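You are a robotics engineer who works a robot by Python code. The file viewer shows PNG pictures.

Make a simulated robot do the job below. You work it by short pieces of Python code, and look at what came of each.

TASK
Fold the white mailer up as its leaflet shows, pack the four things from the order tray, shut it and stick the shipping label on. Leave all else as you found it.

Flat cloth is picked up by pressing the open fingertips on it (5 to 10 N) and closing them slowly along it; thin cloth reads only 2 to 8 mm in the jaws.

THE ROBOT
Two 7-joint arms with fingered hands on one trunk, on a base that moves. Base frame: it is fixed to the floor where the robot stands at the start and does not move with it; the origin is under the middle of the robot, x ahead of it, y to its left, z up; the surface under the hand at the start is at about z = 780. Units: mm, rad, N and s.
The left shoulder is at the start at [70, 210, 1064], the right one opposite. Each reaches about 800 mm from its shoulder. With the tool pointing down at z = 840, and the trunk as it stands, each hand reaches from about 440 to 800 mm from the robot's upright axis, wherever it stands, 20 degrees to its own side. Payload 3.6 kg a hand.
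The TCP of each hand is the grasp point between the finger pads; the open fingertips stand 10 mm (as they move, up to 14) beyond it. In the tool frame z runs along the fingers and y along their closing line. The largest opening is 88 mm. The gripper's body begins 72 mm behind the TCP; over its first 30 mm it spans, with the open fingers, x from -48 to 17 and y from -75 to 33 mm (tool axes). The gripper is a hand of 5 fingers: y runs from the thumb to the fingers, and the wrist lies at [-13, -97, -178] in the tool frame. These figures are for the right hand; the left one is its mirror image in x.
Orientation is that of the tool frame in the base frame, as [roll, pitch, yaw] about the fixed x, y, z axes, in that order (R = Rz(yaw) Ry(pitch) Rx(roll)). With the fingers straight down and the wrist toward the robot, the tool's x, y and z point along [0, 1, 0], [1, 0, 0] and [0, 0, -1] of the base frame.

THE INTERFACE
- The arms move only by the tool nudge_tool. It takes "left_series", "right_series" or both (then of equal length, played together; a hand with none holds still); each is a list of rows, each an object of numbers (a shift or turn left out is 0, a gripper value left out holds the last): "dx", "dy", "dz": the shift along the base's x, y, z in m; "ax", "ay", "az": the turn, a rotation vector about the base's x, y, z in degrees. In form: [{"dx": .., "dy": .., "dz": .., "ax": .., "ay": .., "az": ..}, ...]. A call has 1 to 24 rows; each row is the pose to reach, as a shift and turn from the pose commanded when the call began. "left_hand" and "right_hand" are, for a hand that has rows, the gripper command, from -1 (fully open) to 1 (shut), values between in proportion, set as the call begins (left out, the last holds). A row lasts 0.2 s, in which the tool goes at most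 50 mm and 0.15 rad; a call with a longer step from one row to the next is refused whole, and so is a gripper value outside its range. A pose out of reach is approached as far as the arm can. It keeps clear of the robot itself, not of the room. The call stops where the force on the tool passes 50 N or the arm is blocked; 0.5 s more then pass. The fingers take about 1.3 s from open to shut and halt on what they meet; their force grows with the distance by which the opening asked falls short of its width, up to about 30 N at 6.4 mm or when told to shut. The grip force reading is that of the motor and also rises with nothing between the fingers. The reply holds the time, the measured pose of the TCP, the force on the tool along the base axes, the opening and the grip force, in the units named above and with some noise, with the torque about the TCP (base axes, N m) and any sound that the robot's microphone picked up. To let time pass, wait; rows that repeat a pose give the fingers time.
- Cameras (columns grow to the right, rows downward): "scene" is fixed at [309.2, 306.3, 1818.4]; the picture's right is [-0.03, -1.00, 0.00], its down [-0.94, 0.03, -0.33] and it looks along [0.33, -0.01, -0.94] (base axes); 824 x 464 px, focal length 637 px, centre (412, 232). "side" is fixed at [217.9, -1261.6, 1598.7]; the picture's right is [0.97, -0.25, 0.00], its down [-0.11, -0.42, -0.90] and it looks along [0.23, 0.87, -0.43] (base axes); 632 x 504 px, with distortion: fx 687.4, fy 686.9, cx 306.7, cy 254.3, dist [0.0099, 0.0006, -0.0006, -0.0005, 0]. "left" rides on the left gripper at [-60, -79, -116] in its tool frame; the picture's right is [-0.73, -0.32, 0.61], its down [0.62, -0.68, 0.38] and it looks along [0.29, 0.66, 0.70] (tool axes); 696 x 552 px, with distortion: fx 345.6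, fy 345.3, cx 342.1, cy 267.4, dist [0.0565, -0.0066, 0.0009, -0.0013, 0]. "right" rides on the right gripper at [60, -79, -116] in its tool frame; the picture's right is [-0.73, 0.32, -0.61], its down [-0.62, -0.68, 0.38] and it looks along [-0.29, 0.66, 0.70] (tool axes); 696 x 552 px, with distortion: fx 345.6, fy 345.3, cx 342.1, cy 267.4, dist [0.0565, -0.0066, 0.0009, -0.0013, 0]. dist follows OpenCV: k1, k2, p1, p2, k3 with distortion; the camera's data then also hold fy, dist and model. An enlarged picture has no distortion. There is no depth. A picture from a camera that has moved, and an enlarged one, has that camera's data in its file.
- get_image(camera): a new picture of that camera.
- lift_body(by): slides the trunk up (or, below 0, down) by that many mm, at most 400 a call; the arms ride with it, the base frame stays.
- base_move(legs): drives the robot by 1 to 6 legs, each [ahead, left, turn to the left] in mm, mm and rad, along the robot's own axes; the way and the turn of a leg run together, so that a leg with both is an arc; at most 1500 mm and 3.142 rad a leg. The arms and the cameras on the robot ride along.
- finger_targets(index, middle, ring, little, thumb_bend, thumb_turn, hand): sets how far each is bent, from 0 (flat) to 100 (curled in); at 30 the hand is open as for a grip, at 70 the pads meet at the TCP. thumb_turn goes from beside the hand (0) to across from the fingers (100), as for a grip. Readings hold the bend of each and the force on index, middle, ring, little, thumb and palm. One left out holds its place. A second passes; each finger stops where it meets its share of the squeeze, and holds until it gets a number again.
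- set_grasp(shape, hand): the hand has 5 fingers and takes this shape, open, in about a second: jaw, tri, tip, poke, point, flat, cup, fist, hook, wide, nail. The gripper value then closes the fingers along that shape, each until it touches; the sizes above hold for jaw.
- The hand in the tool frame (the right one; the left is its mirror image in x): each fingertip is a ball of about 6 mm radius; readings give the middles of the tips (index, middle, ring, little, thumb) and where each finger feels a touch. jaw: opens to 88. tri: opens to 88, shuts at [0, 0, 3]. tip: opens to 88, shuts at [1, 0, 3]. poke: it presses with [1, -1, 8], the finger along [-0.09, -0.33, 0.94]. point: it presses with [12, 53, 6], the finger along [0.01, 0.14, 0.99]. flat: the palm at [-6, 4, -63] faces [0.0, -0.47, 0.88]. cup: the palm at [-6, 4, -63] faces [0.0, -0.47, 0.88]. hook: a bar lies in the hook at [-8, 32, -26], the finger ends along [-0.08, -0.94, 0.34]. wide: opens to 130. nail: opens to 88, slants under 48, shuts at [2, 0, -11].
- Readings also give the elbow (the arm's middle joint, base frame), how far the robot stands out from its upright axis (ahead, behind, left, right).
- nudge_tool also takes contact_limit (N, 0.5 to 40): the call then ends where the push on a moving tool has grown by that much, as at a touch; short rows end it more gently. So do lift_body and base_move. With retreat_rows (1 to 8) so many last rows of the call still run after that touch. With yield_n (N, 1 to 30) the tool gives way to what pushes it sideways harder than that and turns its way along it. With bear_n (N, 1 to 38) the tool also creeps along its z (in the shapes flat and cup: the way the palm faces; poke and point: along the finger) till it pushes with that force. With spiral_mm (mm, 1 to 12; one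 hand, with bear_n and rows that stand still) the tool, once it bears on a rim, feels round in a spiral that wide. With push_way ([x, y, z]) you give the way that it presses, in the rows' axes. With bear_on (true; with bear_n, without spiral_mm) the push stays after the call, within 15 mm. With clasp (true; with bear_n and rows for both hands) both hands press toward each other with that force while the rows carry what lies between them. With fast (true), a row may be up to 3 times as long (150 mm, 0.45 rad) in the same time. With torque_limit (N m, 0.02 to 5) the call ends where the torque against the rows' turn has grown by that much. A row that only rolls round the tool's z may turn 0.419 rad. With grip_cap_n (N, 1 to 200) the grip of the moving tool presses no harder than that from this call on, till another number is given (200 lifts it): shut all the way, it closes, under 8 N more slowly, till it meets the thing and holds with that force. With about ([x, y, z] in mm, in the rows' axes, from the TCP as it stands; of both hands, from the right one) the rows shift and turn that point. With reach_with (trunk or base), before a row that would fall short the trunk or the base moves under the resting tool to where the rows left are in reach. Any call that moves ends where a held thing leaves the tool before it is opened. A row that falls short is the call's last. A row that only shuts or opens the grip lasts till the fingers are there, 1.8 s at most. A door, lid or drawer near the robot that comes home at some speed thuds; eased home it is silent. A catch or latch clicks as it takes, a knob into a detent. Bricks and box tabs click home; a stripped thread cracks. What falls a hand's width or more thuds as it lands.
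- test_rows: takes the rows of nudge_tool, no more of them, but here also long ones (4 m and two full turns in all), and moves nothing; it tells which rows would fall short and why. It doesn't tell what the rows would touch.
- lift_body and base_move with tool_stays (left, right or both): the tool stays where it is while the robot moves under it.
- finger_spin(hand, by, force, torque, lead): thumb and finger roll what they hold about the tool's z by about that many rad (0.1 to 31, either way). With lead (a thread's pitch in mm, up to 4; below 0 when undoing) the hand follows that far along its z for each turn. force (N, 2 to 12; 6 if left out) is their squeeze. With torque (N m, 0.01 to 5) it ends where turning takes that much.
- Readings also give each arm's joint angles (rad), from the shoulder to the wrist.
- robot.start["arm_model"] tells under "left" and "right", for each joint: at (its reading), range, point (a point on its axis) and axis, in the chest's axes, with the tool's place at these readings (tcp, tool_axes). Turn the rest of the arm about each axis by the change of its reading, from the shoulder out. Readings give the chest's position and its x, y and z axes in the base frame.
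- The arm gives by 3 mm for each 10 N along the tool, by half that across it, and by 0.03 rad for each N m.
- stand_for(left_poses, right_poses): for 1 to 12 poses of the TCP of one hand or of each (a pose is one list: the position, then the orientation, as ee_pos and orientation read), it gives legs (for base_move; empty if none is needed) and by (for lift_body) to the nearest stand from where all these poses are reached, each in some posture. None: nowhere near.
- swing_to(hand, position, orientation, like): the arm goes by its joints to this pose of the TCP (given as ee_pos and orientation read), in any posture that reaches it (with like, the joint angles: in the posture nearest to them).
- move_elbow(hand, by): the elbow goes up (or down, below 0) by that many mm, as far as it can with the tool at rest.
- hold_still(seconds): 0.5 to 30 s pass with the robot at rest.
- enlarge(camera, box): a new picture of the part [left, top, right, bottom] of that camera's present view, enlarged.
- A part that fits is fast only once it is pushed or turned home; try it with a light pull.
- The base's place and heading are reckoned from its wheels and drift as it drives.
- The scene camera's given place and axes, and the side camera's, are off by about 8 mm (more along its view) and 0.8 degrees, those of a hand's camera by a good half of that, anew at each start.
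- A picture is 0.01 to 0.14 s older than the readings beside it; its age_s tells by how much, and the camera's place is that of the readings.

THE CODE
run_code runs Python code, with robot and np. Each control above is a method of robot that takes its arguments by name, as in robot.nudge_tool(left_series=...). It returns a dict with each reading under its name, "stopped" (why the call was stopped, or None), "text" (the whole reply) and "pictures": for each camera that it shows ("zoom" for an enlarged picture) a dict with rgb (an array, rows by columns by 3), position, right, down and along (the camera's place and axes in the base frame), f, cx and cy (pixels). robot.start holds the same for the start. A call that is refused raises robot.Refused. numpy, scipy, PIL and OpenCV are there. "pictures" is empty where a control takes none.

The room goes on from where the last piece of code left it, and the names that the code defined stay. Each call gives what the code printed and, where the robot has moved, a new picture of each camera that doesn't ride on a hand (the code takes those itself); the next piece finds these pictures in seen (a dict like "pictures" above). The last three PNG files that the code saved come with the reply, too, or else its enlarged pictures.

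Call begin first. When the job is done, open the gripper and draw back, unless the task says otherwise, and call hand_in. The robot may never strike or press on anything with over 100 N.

Request:
begin()

```text
The code runs in /workdir/runs/start0.
clock: 0.0
left_ee_pos: [386.1, 406.9, 1077.7]
left_orientation: [-3.14, 0.001, 1.57]
left_wrist_force: [-0.6, 0.4, 0.2]
left_ft_torque: [0.01, 0.03, -0.02]
left_grip_width: 87.6
left_grasp_force: 0.1
left_shape: jaw
left_bend: [30.0, 30.0, 30.0, 30.0, 30.0, 97.0]
left_finger forces: [0.0, 0.0, 0.0, 0.0, 0.0, 0.0]
left_fingertips: [[-5.2, 49.3, 2.3], [8.6, 50.7, 2.9], [23.3, 49.5, -0.2], [35.6, 48.2, -16.2], [0.2, -50.6, 1.7]]
left_joint angles: [0.686, 2.012, -0.262, 2.066, 1.88, -1.185, 0.368]
left_elbow: [10.9, 489.4, 1180.1]
right_ee_pos: [562.1, 2.0, 948.0]
right_orientation: [-3.14, 0.001, 1.572]
right_wrist_force: [0.3, -0.2, -0.2]
right_ft_torque: [-0.01, 0.0, 0.0]
right_grip_width: 87.7
right_grasp_force: 0.0
right_shape: jaw
right_bend: [30.0, 30.0, 30.0, 30.0, 30.0, 97.0]
right_finger forces: [0.1, 0.0, 0.1, 0.1, 0.0, 0.1]
right_fingertips: [[5.5, 48.7, 1.9], [-9.1, 50.0, 2.3], [-22.7, 49.7, 0.0], [-36.3, 48.0, -15.8], [0.3, -49.9, 0.9]]
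right_joint angles: [1.78, 0.347, -1.632, 1.67, 1.136, -1.412, 1.372]
right_elbow: [359.5, -289.0, 1129.3]
trunk travel left (down, up): [-600.0, 340.0]
robot x, y, heading: [-0.4, -3.1, 0.0]
stands out: [626.0, 267.0, 565.0, 345.0]
chest position: [2.1, 0.6, 1064.2]
chest axes: [[1.0, 0.0, -0.0022], [0.0, 1.0, -0.0014], [0.0022, 0.0014, 1.0]]
at 0 s; pictures: scene, side
```

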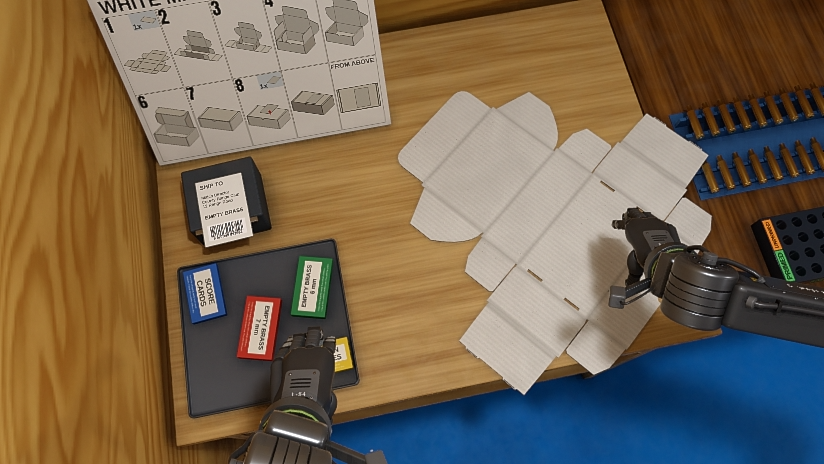

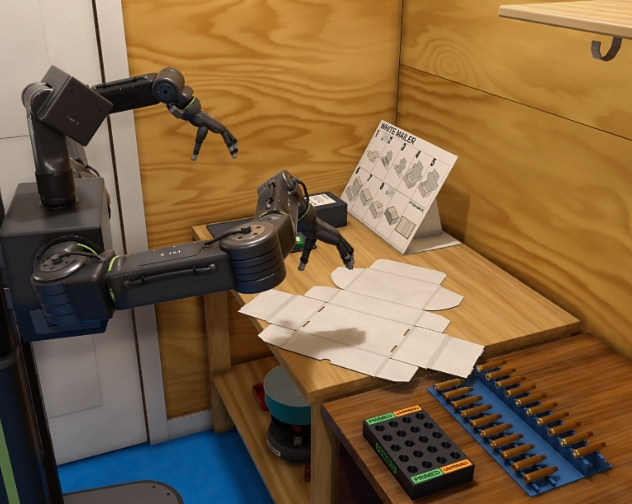

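```python
from PIL import Image
import os
print(robot.start.keys())
def save(p,name):
    Image.fromarray(p['rgb']).save(name)
r=robot.enlarge(camera='scene',box=[90,0,400,175]); save(r['pictures']['zoom'],'a.png'); print(r['pictures']['zoom']['rgb'].shape)
r=robot.enlarge(camera='side',box=[335,110,470,260]); save(r['pictures']['zoom'],'b.png')
r=robot.enlarge(camera='scene',box=[380,70,740,410]); save(r['pictures']['zoom'],'c.png')
print(r['text'])
print(robot.start['arm_model'])
```

```text
dict_keys(['stopped', 'text', 'clock', 'left_ee_pos', 'left_orientation', 'left_wrist_force', 'left_ft_torque', 'left_grip_width', 'left_grasp_force', 'left_shape', 'left_bend', 'left_finger forces', 'left_fingertips', 'left_joint angles', 'left_elbow', 'right_ee_pos', 'right_orientation', 'right_wrist_force', 'right_ft_torque', 'right_grip_width', 'right_grasp_force', 'right_shape', 'right_bend', 'right_finger forces', 'right_fingertips', 'right_joint angles', 'right_elbow', 'trunk travel left (down, up)', 'robot x, y, heading', 'stands out', 'chest position', 'chest axes', 'pictures', 'arm_model'])
(464, 824, 3)
1.36 times; it has an f, cx and cy of its own
{'left': {'at': [0.68522, 2.01306, -0.26145, 2.06717, 1.88042, -1.1849, 0.36757], 'range': [[-1.15192, 2.96706], [-0.40143, 2.56563], [-2.56563, 2.56563], [0.03491, 2.51327], [-2.86234, 2.86234], [-1.41372, 1.41372], [-3.00197, 3.00197]], 'point': [[67.7, 140.9, 0.5], [67.7, 208.8, 0.6], [42.7, 292.0, 31.1], [10.4, 489.2, 115.0], [101.3, 482.7, 150.2], [282.7, 416.7, 194.2], [315.9, 416.8, 150.4]], 'axis': [[0.0, -1.0, -0.0014], [0.7729, -0.0009, 0.6345], [0.2716, -0.9033, -0.3321], [0.3541, 0.4146, -0.8383], [-0.9163, 0.3333, -0.2222], [-0.2863, -0.9328, -0.2189], [-0.6044, -0.0014, 0.7967]], 'slides': [False, False, False,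 False, False, False, False], 'tcp': [380.2, 404.5, 16.7], 'tool_axes': [[0.0, 1.0, 0.0018], [1.0, 0.0, 0.0033], [0.0033, 0.0018, -1.0]]}, 'right': {'at': [1.78058, 0.3475, -1.63188, 1.6708, 1.13621, -1.4118, 1.37165], 'range': [[-1.15192, 2.96706], [-0.40143, 2.56563], [-2.56563, 2.56563], [0.03491, 2.51327], [-2.86234, 2.86234], [-1.41372, 1.41372], [-3.00197, 3.00197]], 'point': [[67.7, -143.8, 0.1], [67.7, -211.7, 0.0], [152.3, -243.1, 18.2], [359.7, -289.0, 60.9], [410.8, -205.9, 66.1], [460.6, -14.3, 64.7], [493.8, -14.2, 20.9]], 'axis': [[0.0, -1.0, -0.0014], [0.2104, 0.0013, -0.9776], [0.9192, -0.3408, 0.1974], [-0.1897, 0.0561, 0.9802], [0.2516, 0.9678, -0.0067], [0.781, -0.199, 0.592], [0.6042, 0.0009, -0.7968]], 'slides': [False, False, False, False, False, False, False], 'tcp': [558.0, -1.4, -112.8], 'tool_axes': [[0.0004, 1.0, 0.0015], [1.0, -0.0004, 0.003], [0.0031, 0.0015, -1.0]]}}
at 0 s; pictures: a.png, b.png, c.png
```

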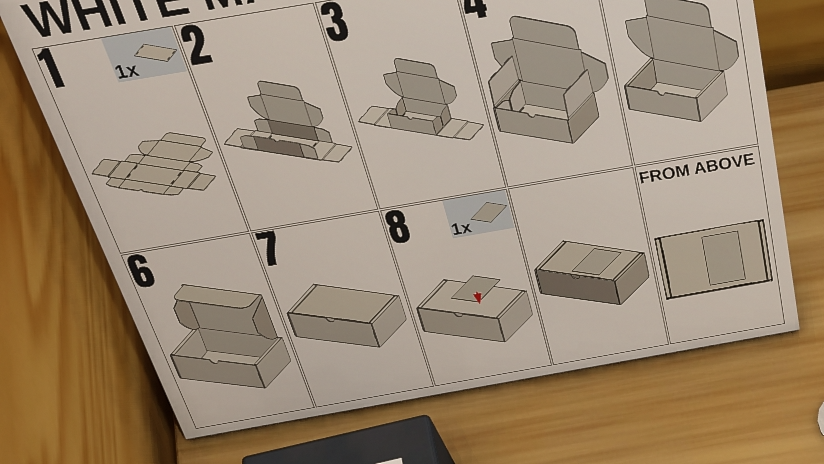

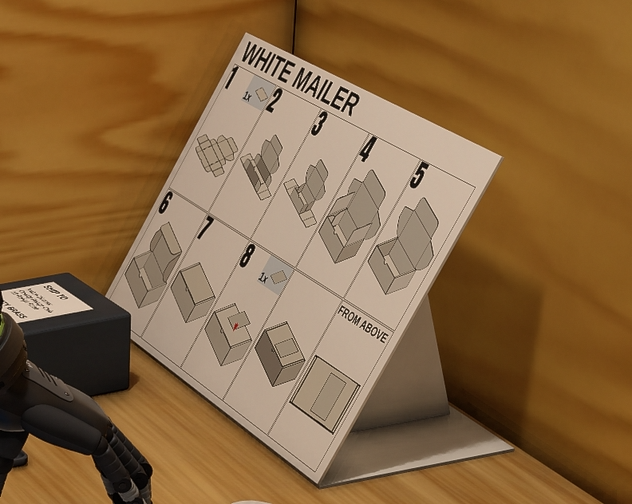

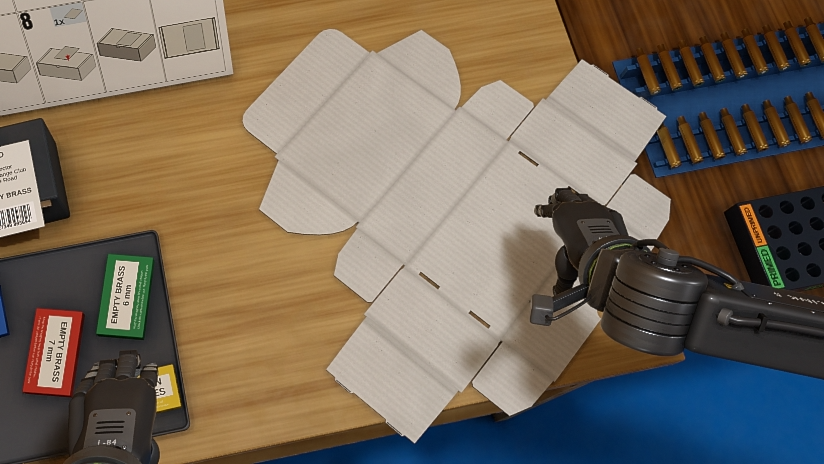

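```python
r=robot.enlarge(camera='scene',box=[115,10,280,95]); save(r['pictures']['zoom'],'a.png')
r=robot.enlarge(camera='scene',box=[255,0,385,72]); save(r['pictures']['zoom'],'b.png')
r=robot.enlarge(camera='scene',box=[140,75,300,160]); save(r['pictures']['zoom'],'c.png')
```

```text
at 0 s; pictures: a.png, b.png, c.png
```

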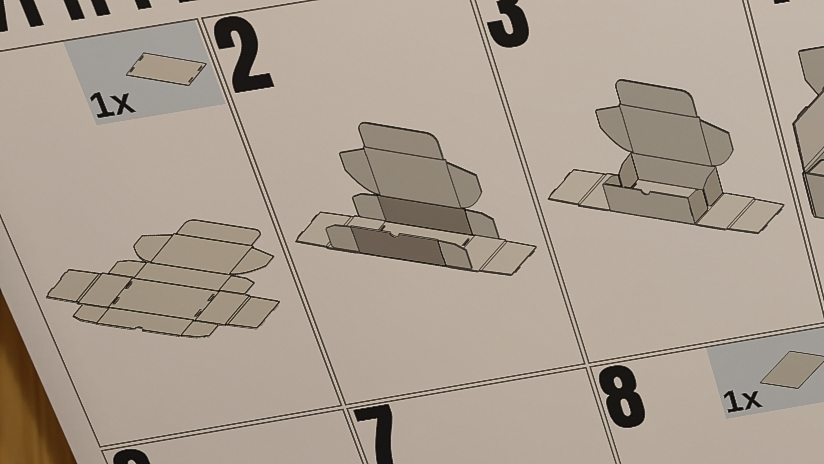

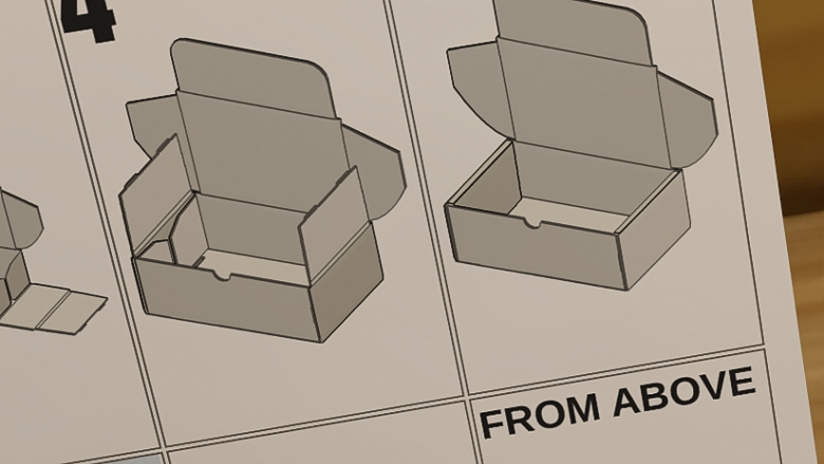

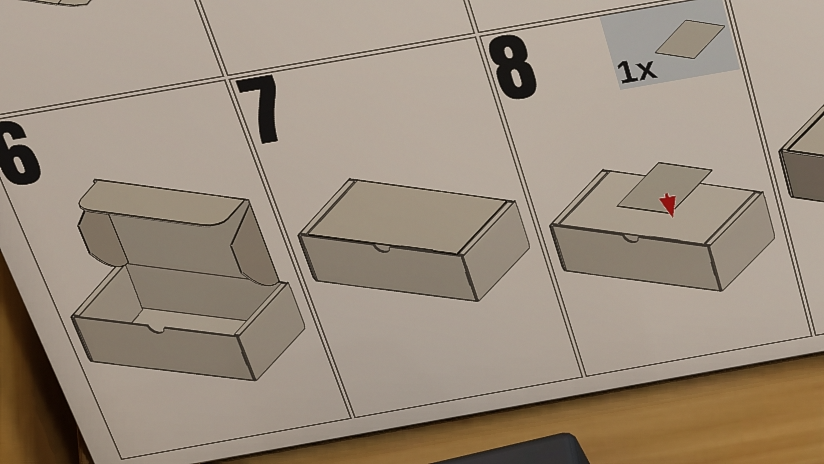

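```python
r=robot.enlarge(camera='scene',box=[275,55,395,130]); save(r['pictures']['zoom'],'a.png')
r=robot.get_image(camera='left'); save(r['pictures']['left'],'b.png')
r=robot.get_image(camera='right'); save(r['pictures']['right'],'c.png')
print({k:v for k,v in r['pictures']['right'].items() if k!='rgb'})
print({k:v for k,v in robot.start['pictures']['scene'].items() if k!='rgb'})
print({k:v for k,v in robot.start['pictures']['side'].items() if k!='rgb'})
```

```text
{'position': array([ 485.6,   61.1, 1065.1]), 'right': array([ 0.3227, -0.7246,  0.609 ]), 'down': array([-0.6824, -0.6239, -0.3808]), 'along': array([ 0.6559, -0.2927, -0.6958]), 'f': 345.6, 'cx': 342.1, 'cy': 267.4, 'fy': 345.3, 'dist': array([ 0.0565, -0.0066,  0.0009, -0.0013,  0.    ]), 'model': 'radial', 'age_s': 0.134}
{'position': array([ 309.2,  306.3, 1818.4]), 'right': array([-0.0305, -0.9995,  0.    ]), 'down': array([-0.9443,  0.0289, -0.3279]), 'along': array([ 0.3278, -0.01  , -0.9447]), 'f': 637.4, 'cx': 412.0, 'cy': 232.0, 'age_s': 0.104}
{'position': array([  217.9, -1261.6,  1598.7]), 'right': array([ 0.9683, -0.2496,  0.    ]), 'down': array([-0.108 , -0.4188, -0.9016]), 'along': array([ 0.2251,  0.8731, -0.4325]), 'f': 687.4, 'cx': 306.7, 'cy': 254.3, 'fy': 686.9, 'dist': array([ 0.0099,  0.0006, -0.0006, -0.0005,  0.    ]), 'model': 'radial', 'age_s': 0.12}
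at 0 s; pictures: a.png, b.png, c.png
```

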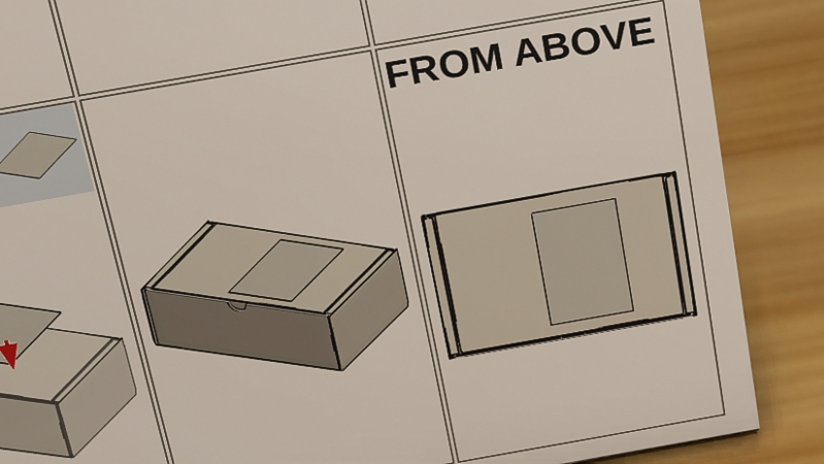

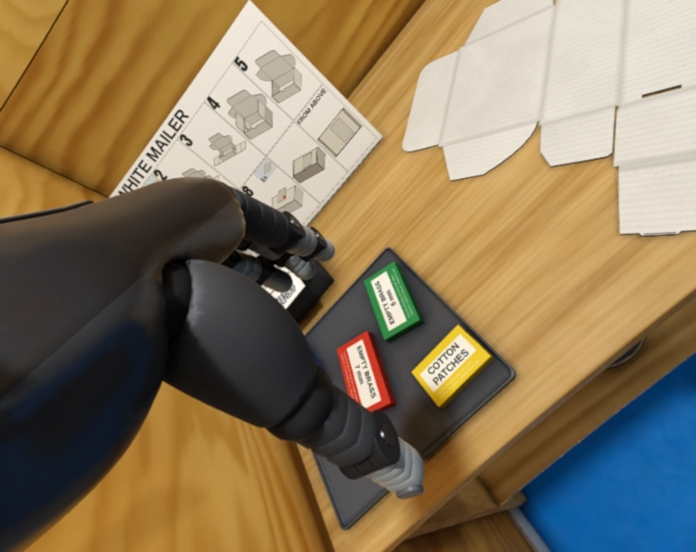

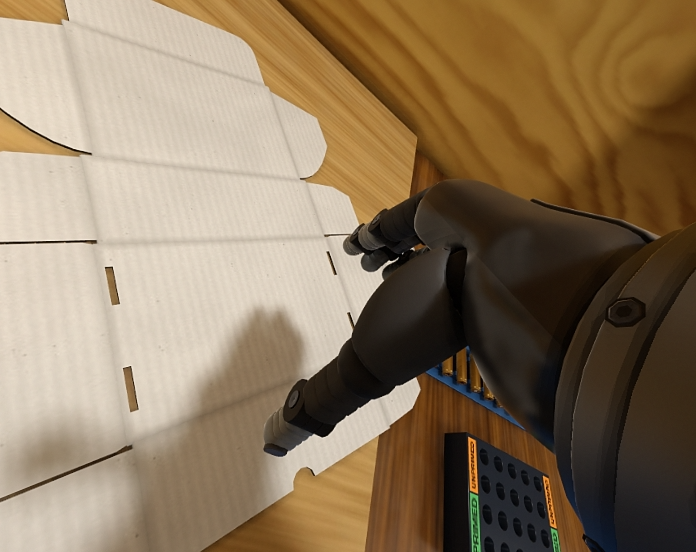

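```python
import cv2, json
from scipy.spatial.transform import Rotation as Rot
np.set_printoptions(precision=1,suppress=True,linewidth=150)
def ray(p,u,v):
    if 'dist' in p and p.get('dist') is not None:
        K=np.array([[p['f'],0,p['cx']],[0,p.get('fy',p['f']),p['cy']],[0,0,1]])
        q=cv2.undistortPoints(np.array([[[u,v]]],float),K,np.array(p['dist']))[0,0]
        x,y=q
    else:
        x=(u-p['cx'])/p['f']; y=(v-p['cy'])/p.get('fy',p['f'])
    d=np.array(p['along'])+x*np.array(p['right'])+y*np.array(p['down'])
    return np.array(p['position'],float),d/np.linalg.norm(d)
def onz(p,u,v,z):
    o,d=ray(p,u,v); return o+d*(z-o[2])/d[2]
def proj(p,X):
    X=np.atleast_2d(np.array(X,float))-np.array(p['position'])
    x=X@np.array(p['right']);y=X@np.array(p['down']);z=X@np.array(p['along'])
    x=x/z;y=y/z
    if 'dist' in p and p.get('dist') is not None:
        k1,k2,p1,p2,k3=p['dist']; r2=x*x+y*y; f=1+k1*r2+k2*r2*r2+k3*r2**3
        x,y=x*f+2*p1*x*y+p2*(r2+2*x*x), y*f+p1*(r2+2*y*y)+2*p2*x*y
    return np.c_[x*p['f']+p['cx'],y*p.get('fy',p['f'])+p['cy']]
def tri(*obs):
    A=np.zeros((3,3));b=np.zeros(3);rs=[]
    for p,u,v in obs:
        o,d=ray(p,u,v);M=np.eye(3)-np.outer(d,d);A+=M;b+=M@o;rs.append((o,M))
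    X=np.linalg.solve(A,b)
    return X,[round(float(np.linalg.norm(M@(X-o))),1) for o,M in rs]
last=robot.start
def Rof(o): return Rot.from_euler('xyz',o).as_matrix()
def eul(R): return Rot.from_matrix(R).as_euler('xyz')
r=robot.nudge_tool(right_series=[{'dx':-0.03*i,'dy':-0.04*i,'dz':0.015*i} for i in np.linspace(0.8,7,8)])
print(r['text'])
```

```text
clock: 2.6
left_ee_pos: [385.7, 406.1, 1078.3]
left_orientation: [-3.14, 0.001, 1.57]
left_wrist_force: [-0.2, 0.1, -0.1]
left_ft_torque: [0.0, -0.02, -0.02]
left_grip_width: 87.6
left_grasp_force: 0.1
left_shape: jaw
left_bend: [30.0, 30.0, 30.0, 30.0, 30.0, 97.0]
left_finger forces: [0.1, 0.1, 0.1, 0.1, 0.0, 0.0]
left_fingertips: [[-5.2, 49.3, 2.3], [8.6, 50.7, 2.9], [23.3, 49.5, -0.2], [35.6, 48.2, -16.2], [0.2, -50.6, 1.7]]
left_joint angles: [0.675, 2.009, -0.253, 2.059, 1.88, -1.189, 0.367]
left_elbow: [15.4, 489.8, 1176.8]
right_ee_pos: [369.0, -255.7, 1047.4]
right_orientation: [-3.14, 0.001, 1.572]
right_wrist_force: [0.4, -0.6, -0.6]
right_ft_torque: [-0.02, -0.01, 0.02]
right_grip_width: 87.6
right_grasp_force: 0.1
right_shape: jaw
right_bend: [30.0, 30.0, 30.0, 30.0, 30.0, 97.0]
right_finger forces: [0.0, 0.1, 0.0, 0.0, 0.0, 0.1]
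right_fingertips: [[5.5, 48.7, 1.9], [-9.1, 50.0, 2.3], [-22.7, 49.7, 0.0], [-36.3, 48.0, -15.8], [0.3, -49.9, 0.9]]
right_joint angles: [2.951, 1.316, -2.332, 2.424, 1.653, -1.417, 1.035]
right_elbow: [106.3, -501.3, 1153.7]
right hand out of reach, approached as far as the arm can: row 8 (row 8: joint 1, 6 at its end (1 is at the shoulder); short by 31.0 mm and 0.0 rad)
right joints allow a turn about the tool's z of: [0.0, -1.745]
trunk travel left (down, up): [-600.0, 340.0]
robot x, y, heading: [-0.4, -3.1, 0.0]
stands out: [449.0, 267.0, 564.0, 572.0]
chest position: [0.9, -0.8, 1064.6]
chest axes: [[1.0, -0.0001, -0.0011], [0.0001, 1.0, -0.0003], [0.0011, 0.0003, 1.0]]
at 3 s; pictures: scene, side
```

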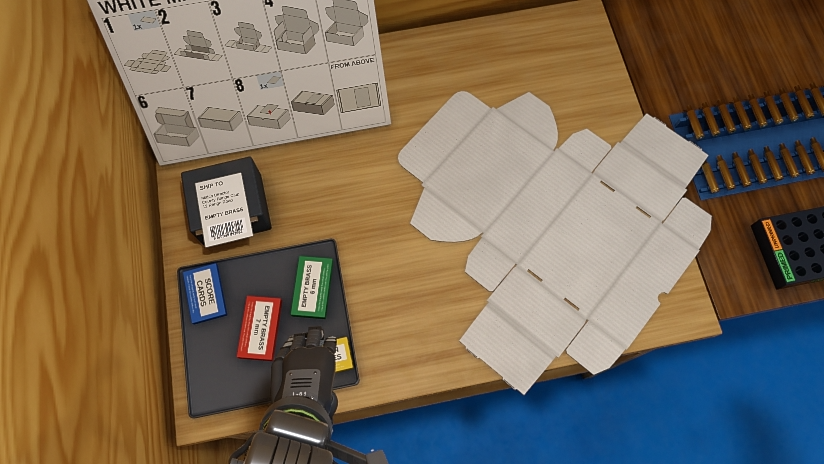

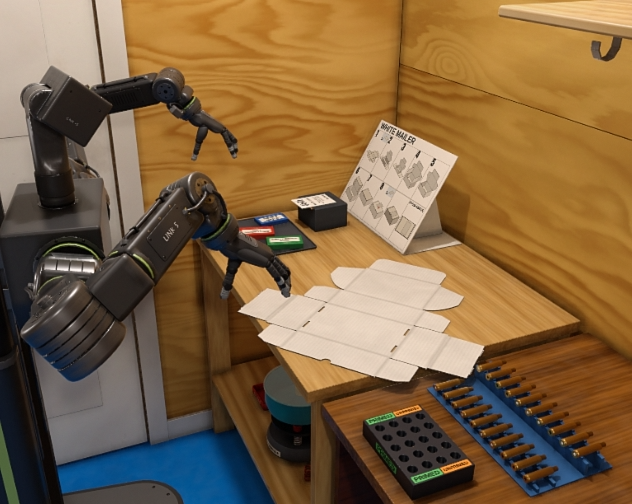

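```python
from PIL import ImageDraw
def ortho(ps,O,ex,ey,xr,yr,s=2.0,grid=50,name=None):
    # image right = ex, image up = ey ; O origin 3D
    O=np.array(O,float);ex=np.array(ex,float);ey=np.array(ey,float)
    xs=np.arange(xr[0],xr[1],1/s); ys=np.arange(yr[1],yr[0],-1/s)
    XX,YY=np.meshgrid(xs,ys)
    P=O+XX[...,None]*ex+YY[...,None]*ey
    out=np.zeros(XX.shape+(3,),np.uint8)
    if isinstance(ps,dict): ps=[ps]
    for p in ps:
        uv=proj(p,P.reshape(-1,3)).reshape(XX.shape+(2,)).astype(np.float32)
        h,w=p['rgb'].shape[:2]
        im=cv2.remap(p['rgb'],uv[...,0]-0.5*0,uv[...,1]-0.5*0,cv2.INTER_CUBIC)
        m=(uv[...,0]>1)&(uv[...,0]<w-2)&(uv[...,1]>1)&(uv[...,1]<h-2)&(((P-np.array(p['position']))@np.array(p['along']))>0)
        out[m]=im[m]
    I=Image.fromarray(out); d=ImageDraw.Draw(I,'RGBA')
    if grid:
        for g in np.arange(np.ceil(xr[0]/grid)*grid,xr[1],grid):
            u=(g-xr[0])*s; d.line([u,0,u,out.shape[0]],fill=(0,0,255,70)); d.text((u+2,2),str(int(g)),fill=(255,0,0,255))
        for g in np.arange(np.ceil(yr[0]/grid)*grid,yr[1],grid):
            v=(yr[1]-g)*s; d.line([0,v,out.shape[1],v],fill=(0,0,255,70)); d.text((2,v+2),str(int(g)),fill=(255,0,0,255))
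    if name: I.save(name)
    return I
def zoom(cam,box): return robot.enlarge(camera=cam,box=[int(b) for b in box])['pictures']['zoom']
sc=seen['scene']
tiles=[zoom('scene',[x,y,x+206,y+116]) for x in (370,540) for y in (70,180,290)]
ortho([sc]+tiles,[0,0,782],[0,-1,0],[1,0,0],(-400,300),(350,950),s=1.6,name='a.png')
ortho([sc],[0,0,780],[0,-1,0],[1,0,0],(-800,400),(250,1200),s=1,name='b.png')
for n,(u,v) in dict(BL=(516,264),FL=(587,320),BR=(593,172),FR=(663,222),tabFL=(177,446),tabFR=(721,333),tabBR=(608,0)).items(): print(n,onz(sc,u,v,782))
```

```text
BL [606.2 121.2 782. ]
FL [507.1  12.7 782. ]
BR [772. -30. 782.]
FR [ 673.9 -139.4  782. ]
tabFL [330.8 668.1 782. ]
tabFR [ 479.1 -203.2  782. ]
tabBR [1140.6 -105.4  782. ]
at 3 s; pictures: a.png, b.png
```

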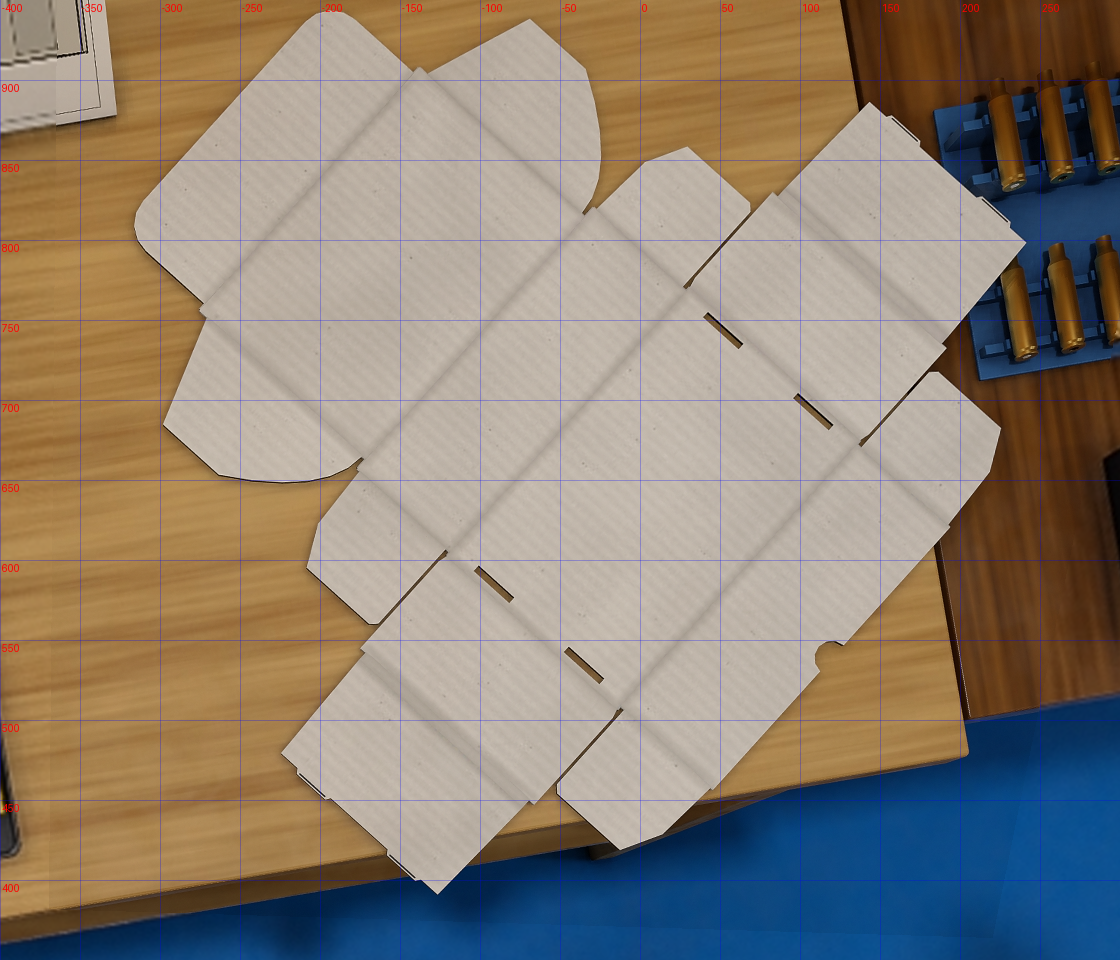

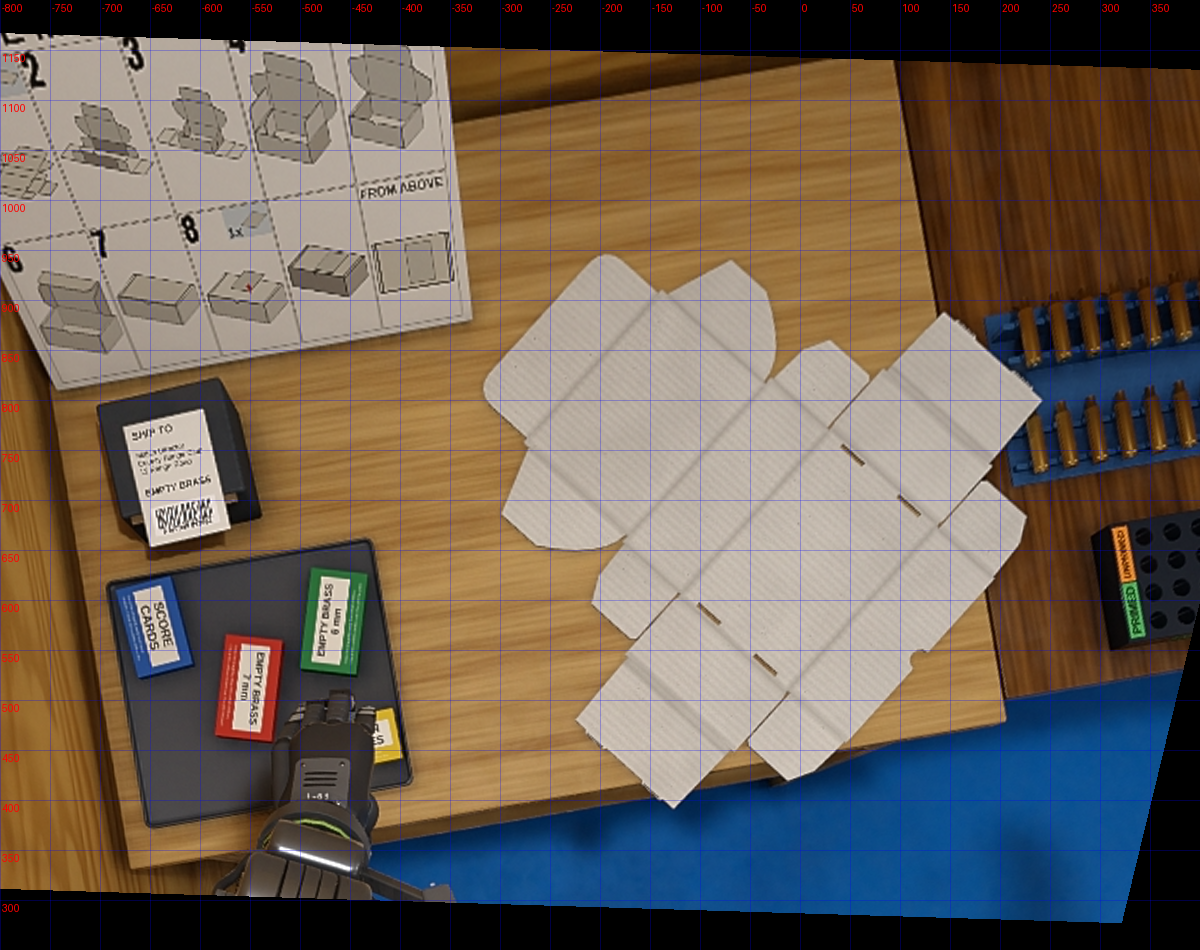

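```python
th=np.radians(47.7)
ev=np.array([np.cos(th),np.sin(th),0]); eu=np.array([np.sin(th),-np.cos(th),0])
O=np.array([640,-9,782.])
ortho([sc]+tiles,O,eu,ev,(-300,300),(-170,380),s=2.2,grid=20,name='a.png')
r=robot.enlarge(camera='side',box=[230,240,500,400]); save(r['pictures']['zoom'],'b.png')
r=robot.enlarge(camera='side',box=[220,180,360,270]); save(r['pictures']['zoom'],'c.png')
```

```text
at 3 s; pictures: a.png, b.png, c.png
```

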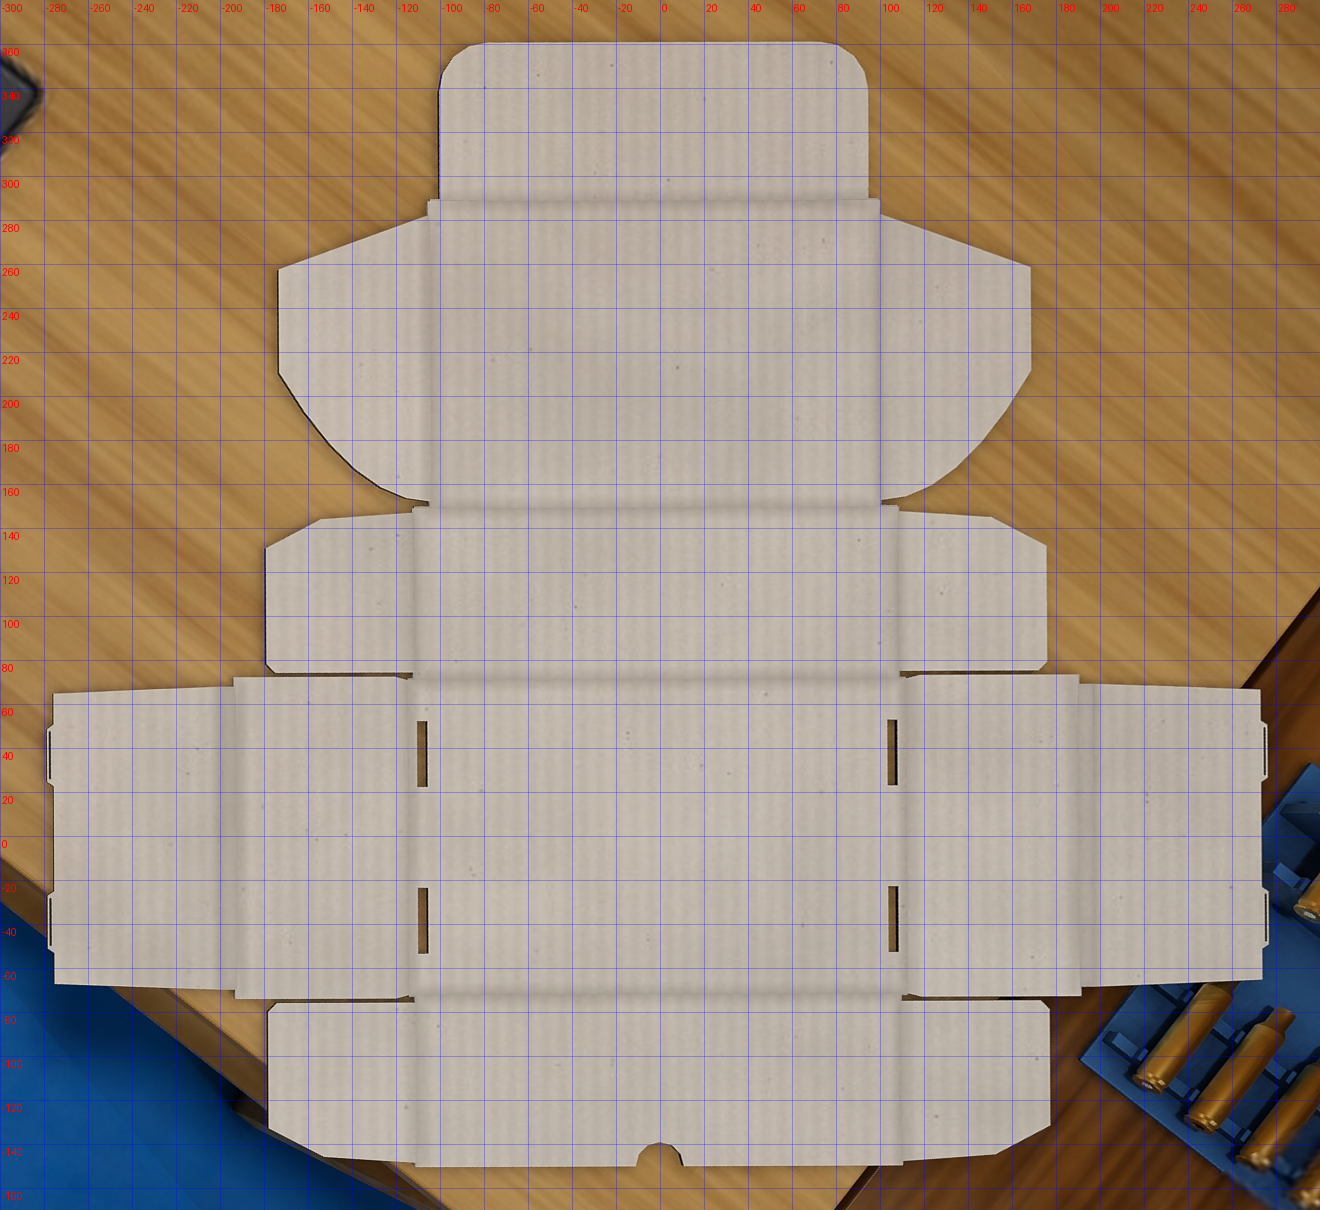

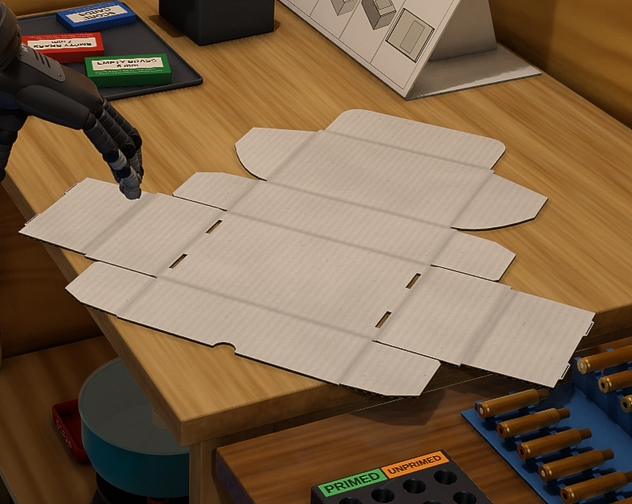

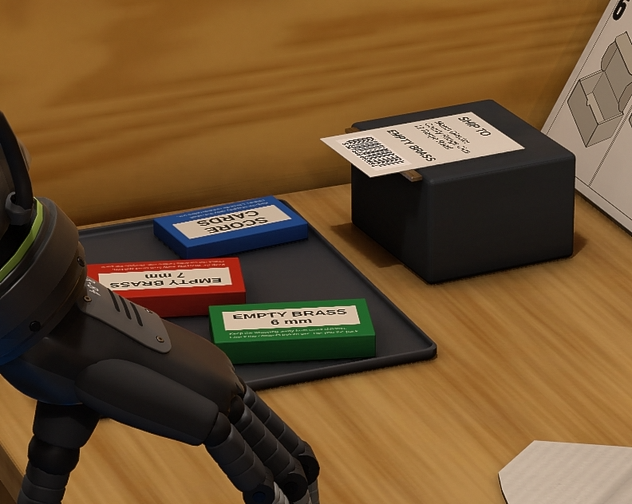

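```python
sd=seen['side']
print('table FR',tri((sc,721,333),(sd,309,393)))
print('blank corner',tri((sc,525,394),(sd,238,311)))
print('blank corner R',tri((sc,708,155),(sd,467,376)),tri((sc,646,114),(sd,485,347)))
print('bench',tri((sc,702,201),(sd,428,387)))
def keep(r):
    global last
    last=r; return r
for sh in ['flat','point','hook','nail','poke']:
    r=keep(robot.set_grasp(shape=sh,hand='right')); print(sh,r['right_bend'],r['right_fingertips'])
r=keep(robot.set_grasp(shape='flat',hand='right'))
save(zoom('side',[150,160,350,320]),'a.png')
r=keep(robot.finger_targets(index=0,middle=100,ring=100,little=100,thumb_bend=70,thumb_turn=60,hand='right')); print(r['right_bend'],r['right_fingertips'])
save(zoom('side',[150,160,350,320]),'b.png')
save(robot.get_image(camera='right')['pictures']['right'],'c.png')
```

```text
table FR (array([ 487.2, -207.7,  775.6]), [7.0, 7.0])
blank corner (array([400.8, 124.6, 784.5]), [8.8, 8.8])
blank corner R (array([ 805.8, -243. ,  782. ]), [6.2, 6.2]) (array([ 896.4, -147.2,  774.7]), [6.2, 6.2])
bench (array([ 728.3, -228.3,  758.4]), [7.9, 7.9])
flat [4.0, 3.0, 3.0, 6.0, 33.0, 10.0] [[10.6, 76.3, -15.1], [-9.4, 85.7, -12.0], [-26.7, 78.7, -17.1], [-45.2, 60.2, -26.2], [39.8, 44.6, -38.0]]
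point [26.0, 97.0, 96.0, 96.0, 94.0, 58.0] [[11.8, 55.7, -1.5], [-8.1, -6.5, -43.5], [-20.4, -8.9, -47.4], [-29.7, -9.1, -50.2], [15.1, 27.5, -22.2]]
hook [57.0, 49.0, 56.0, 65.0, 35.0, 16.0] [[7.0, 30.4, -13.0], [-9.3, 34.0, -6.5], [-24.0, 28.2, -12.3], [-40.3, 19.9, -25.2], [40.9, 41.9, -35.4]]
nail [31.0, 91.0, 93.0, 94.0, 32.0, 93.0] [[1.7, 48.4, 1.5], [-8.1, -2.0, -36.9], [-22.4, -4.4, -42.7], [-31.5, -7.1, -48.8], [4.7, -46.4, 3.2]]
poke [68.0, 91.0, 92.0, 93.0, 100.0, 93.0] [[1.8, 3.9, 4.7], [-6.9, -2.5, -36.8], [-21.1, -5.1, -42.2], [-31.0, -6.7, -47.6], [9.2, -0.5, -31.5]]
[0.0, 72.0, 75.0, 75.0, 78.0, 32.0] [[9.4, 81.3, -20.3], [-9.3, 3.9, 0.4], [-20.9, -3.9, -7.9], [-36.8, -0.9, -16.1], [53.0, -4.3, -13.0]]
at 11 s; pictures: scene, side, a.png, b.png, c.png
```

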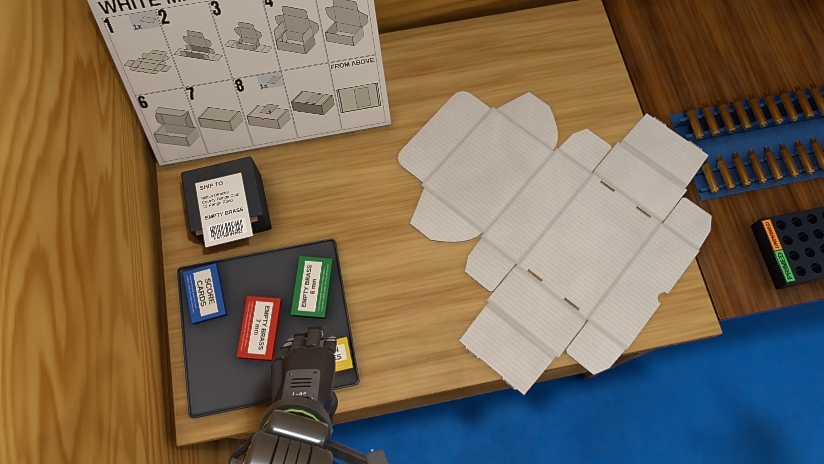

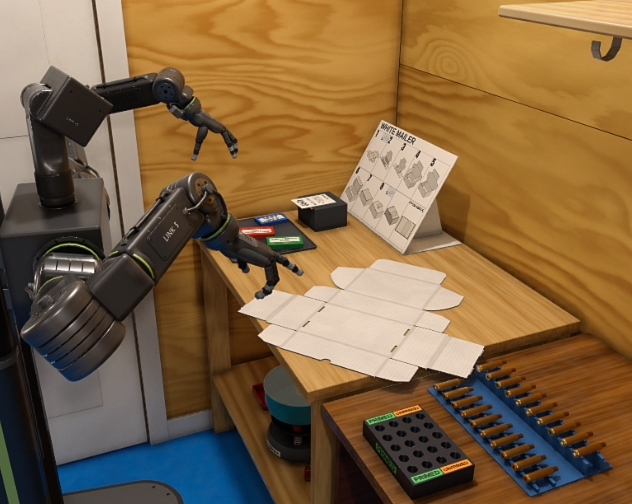

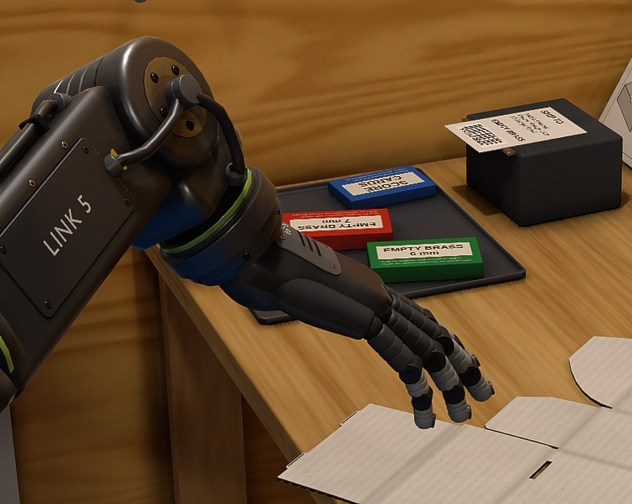

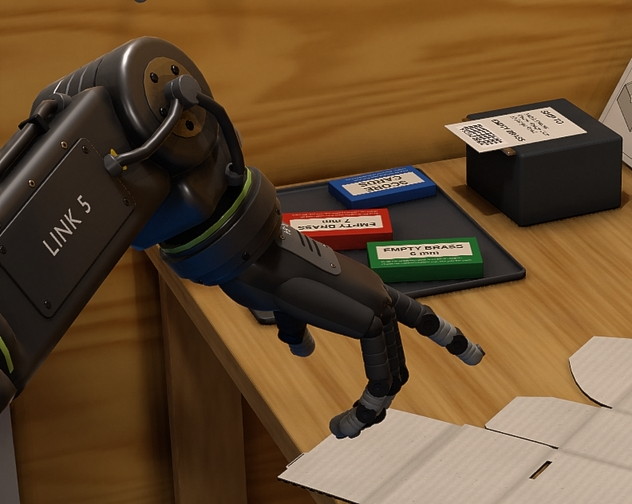

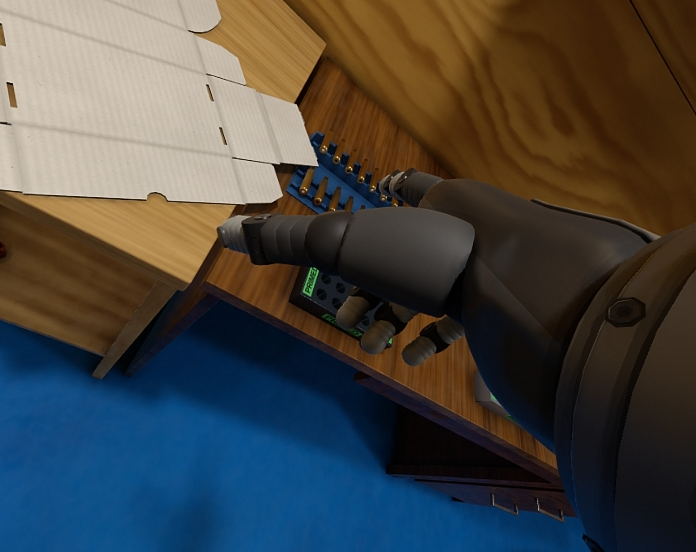

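```python
FT={}
for b in [0,10,20,30,40,50,60,70,80,90,100]:
    for k in range(2 if b==0 else 1):
        r=keep(robot.finger_targets(index=b,middle=b,ring=b,little=b,thumb_bend=20,thumb_turn=0,hand='right'))
    FT[b]=np.array(r['right_fingertips']); print(b,r['right_bend'],r['right_fingertips'])
for k in range(2): r=keep(robot.finger_targets(index=0,middle=0,ring=0,little=0,hand='right'))
TT={}
for t in [0,30,60,100]:
    for b in [0,30,60,100]:
        for k in range(2): r=keep(robot.finger_targets(thumb_bend=b,thumb_turn=t,hand='right'))
        TT[(b,t)]=r['right_fingertips'][4]; print(t,b,r['right_bend'][4:],r['right_fingertips'][4])
```

```text
0 [0.0, 0.0, 0.0, 0.0, 20.0, 3.0] [[9.4, 81.3, -20.3], [-9.3, 89.1, -16.6], [-27.1, 82.5, -20.0], [-45.4, 63.2, -29.1], [90.6, -30.6, -71.4]]
10 [10.0, 10.0, 10.0, 12.0, 24.0, 4.0] [[8.1, 72.7, -11.2], [-8.6, 78.2, -6.2], [-25.3, 73.5, -11.6], [-43.1, 56.6, -22.7], [91.5, -30.1, -69.7]]
20 [20.0, 20.0, 20.0, 21.0, 24.0, 4.0] [[6.0, 61.4, -3.2], [-9.8, 64.3, -0.3], [-24.0, 61.7, -4.3], [-41.3, 53.2, -19.6], [91.5, -30.1, -69.7]]
30 [31.0, 30.0, 30.0, 31.0, 24.0, 4.0] [[4.8, 49.4, 2.1], [-9.3, 49.7, 2.6], [-23.0, 49.9, -0.3], [-38.3, 46.8, -16.2], [91.5, -30.1, -69.7]]
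40 [40.0, 40.0, 40.0, 40.0, 24.0, 4.0] [[5.9, 38.9, 3.4], [-9.0, 40.1, 3.2], [-22.8, 39.5, 1.1], [-39.7, 38.6, -11.5], [91.5, -30.1, -69.7]]
50 [50.0, 50.0, 50.0, 44.0, 24.0, 4.0] [[5.5, 27.7, 3.2], [-9.5, 28.3, 3.2], [-23.2, 28.8, 0.8], [-42.3, 34.5, -10.2], [91.5, -30.1, -69.7]]
60 [60.0, 60.0, 60.0, 60.0, 24.0, 4.0] [[4.7, 16.9, 2.7], [-9.7, 17.0, 3.7], [-23.5, 17.0, 1.6], [-41.2, 17.7, -10.3], [91.5, -30.1, -69.7]]
70 [69.0, 70.0, 70.0, 70.0, 24.0, 4.0] [[4.7, 6.5, 4.1], [-10.4, 6.4, 2.8], [-22.8, 6.1, -0.6], [-41.7, 5.9, -11.3], [91.5, -30.1, -69.7]]
80 [80.0, 80.0, 80.0, 80.0, 23.0, 4.0] [[4.2, -10.5, -11.6], [-8.2, -8.4, -12.9], [-21.2, -9.6, -16.1], [-33.8, -8.2, -23.3], [91.5, -30.1, -69.7]]
90 [90.0, 90.0, 90.0, 90.0, 24.0, 4.0] [[4.6, -13.3, -32.2], [-8.3, -11.9, -33.2], [-19.9, -13.7, -36.9], [-31.5, -14.0, -40.9], [91.5, -30.1, -69.7]]
100 [100.0, 100.0, 100.0, 100.0, 23.0, 4.0] [[5.0, -4.5, -48.6], [-7.5, -6.1, -48.9], [-20.5, -8.1, -53.1], [-31.9, -8.6, -55.8], [91.5, -30.1, -69.7]]
0 0 [4.0, 0.0] [90.5, -37.8, -74.8]
0 30 [29.0, 1.0] [91.4, -23.5, -68.5]
0 60 [39.0, 13.0] [81.1, 4.0, -56.2]
0 100 [95.0, 1.0] [32.7, 35.9, -45.3]
30 0 [4.0, 28.0] [76.5, -53.0, -43.4]
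30 30 [29.0, 29.0] [76.8, -40.0, -35.3]
30 60 [60.0, 28.0] [67.7, -8.9, -26.8]
30 100 [100.0, 4.0] [31.2, 33.4, -40.0]
60 0 [7.0, 61.0] [50.0, -64.5, -20.1]
60 30 [31.0, 61.0] [49.0, -50.1, -10.9]
60 60 [16.0, 63.0] [44.5, -27.3, -4.8]
60 100 [98.0, 6.0] [31.8, 33.5, -39.4]
100 0 [5.0, 98.0] [1.4, -65.7, -6.2]
100 30 [32.0, 100.0] [-0.2, -50.2, 0.7]
100 60 [21.0, 100.0] [-0.8, -27.8, 4.0]
100 100 [100.0, 7.0] [28.9, 32.0, -35.2]
at 67 s; pictures: scene, side
```

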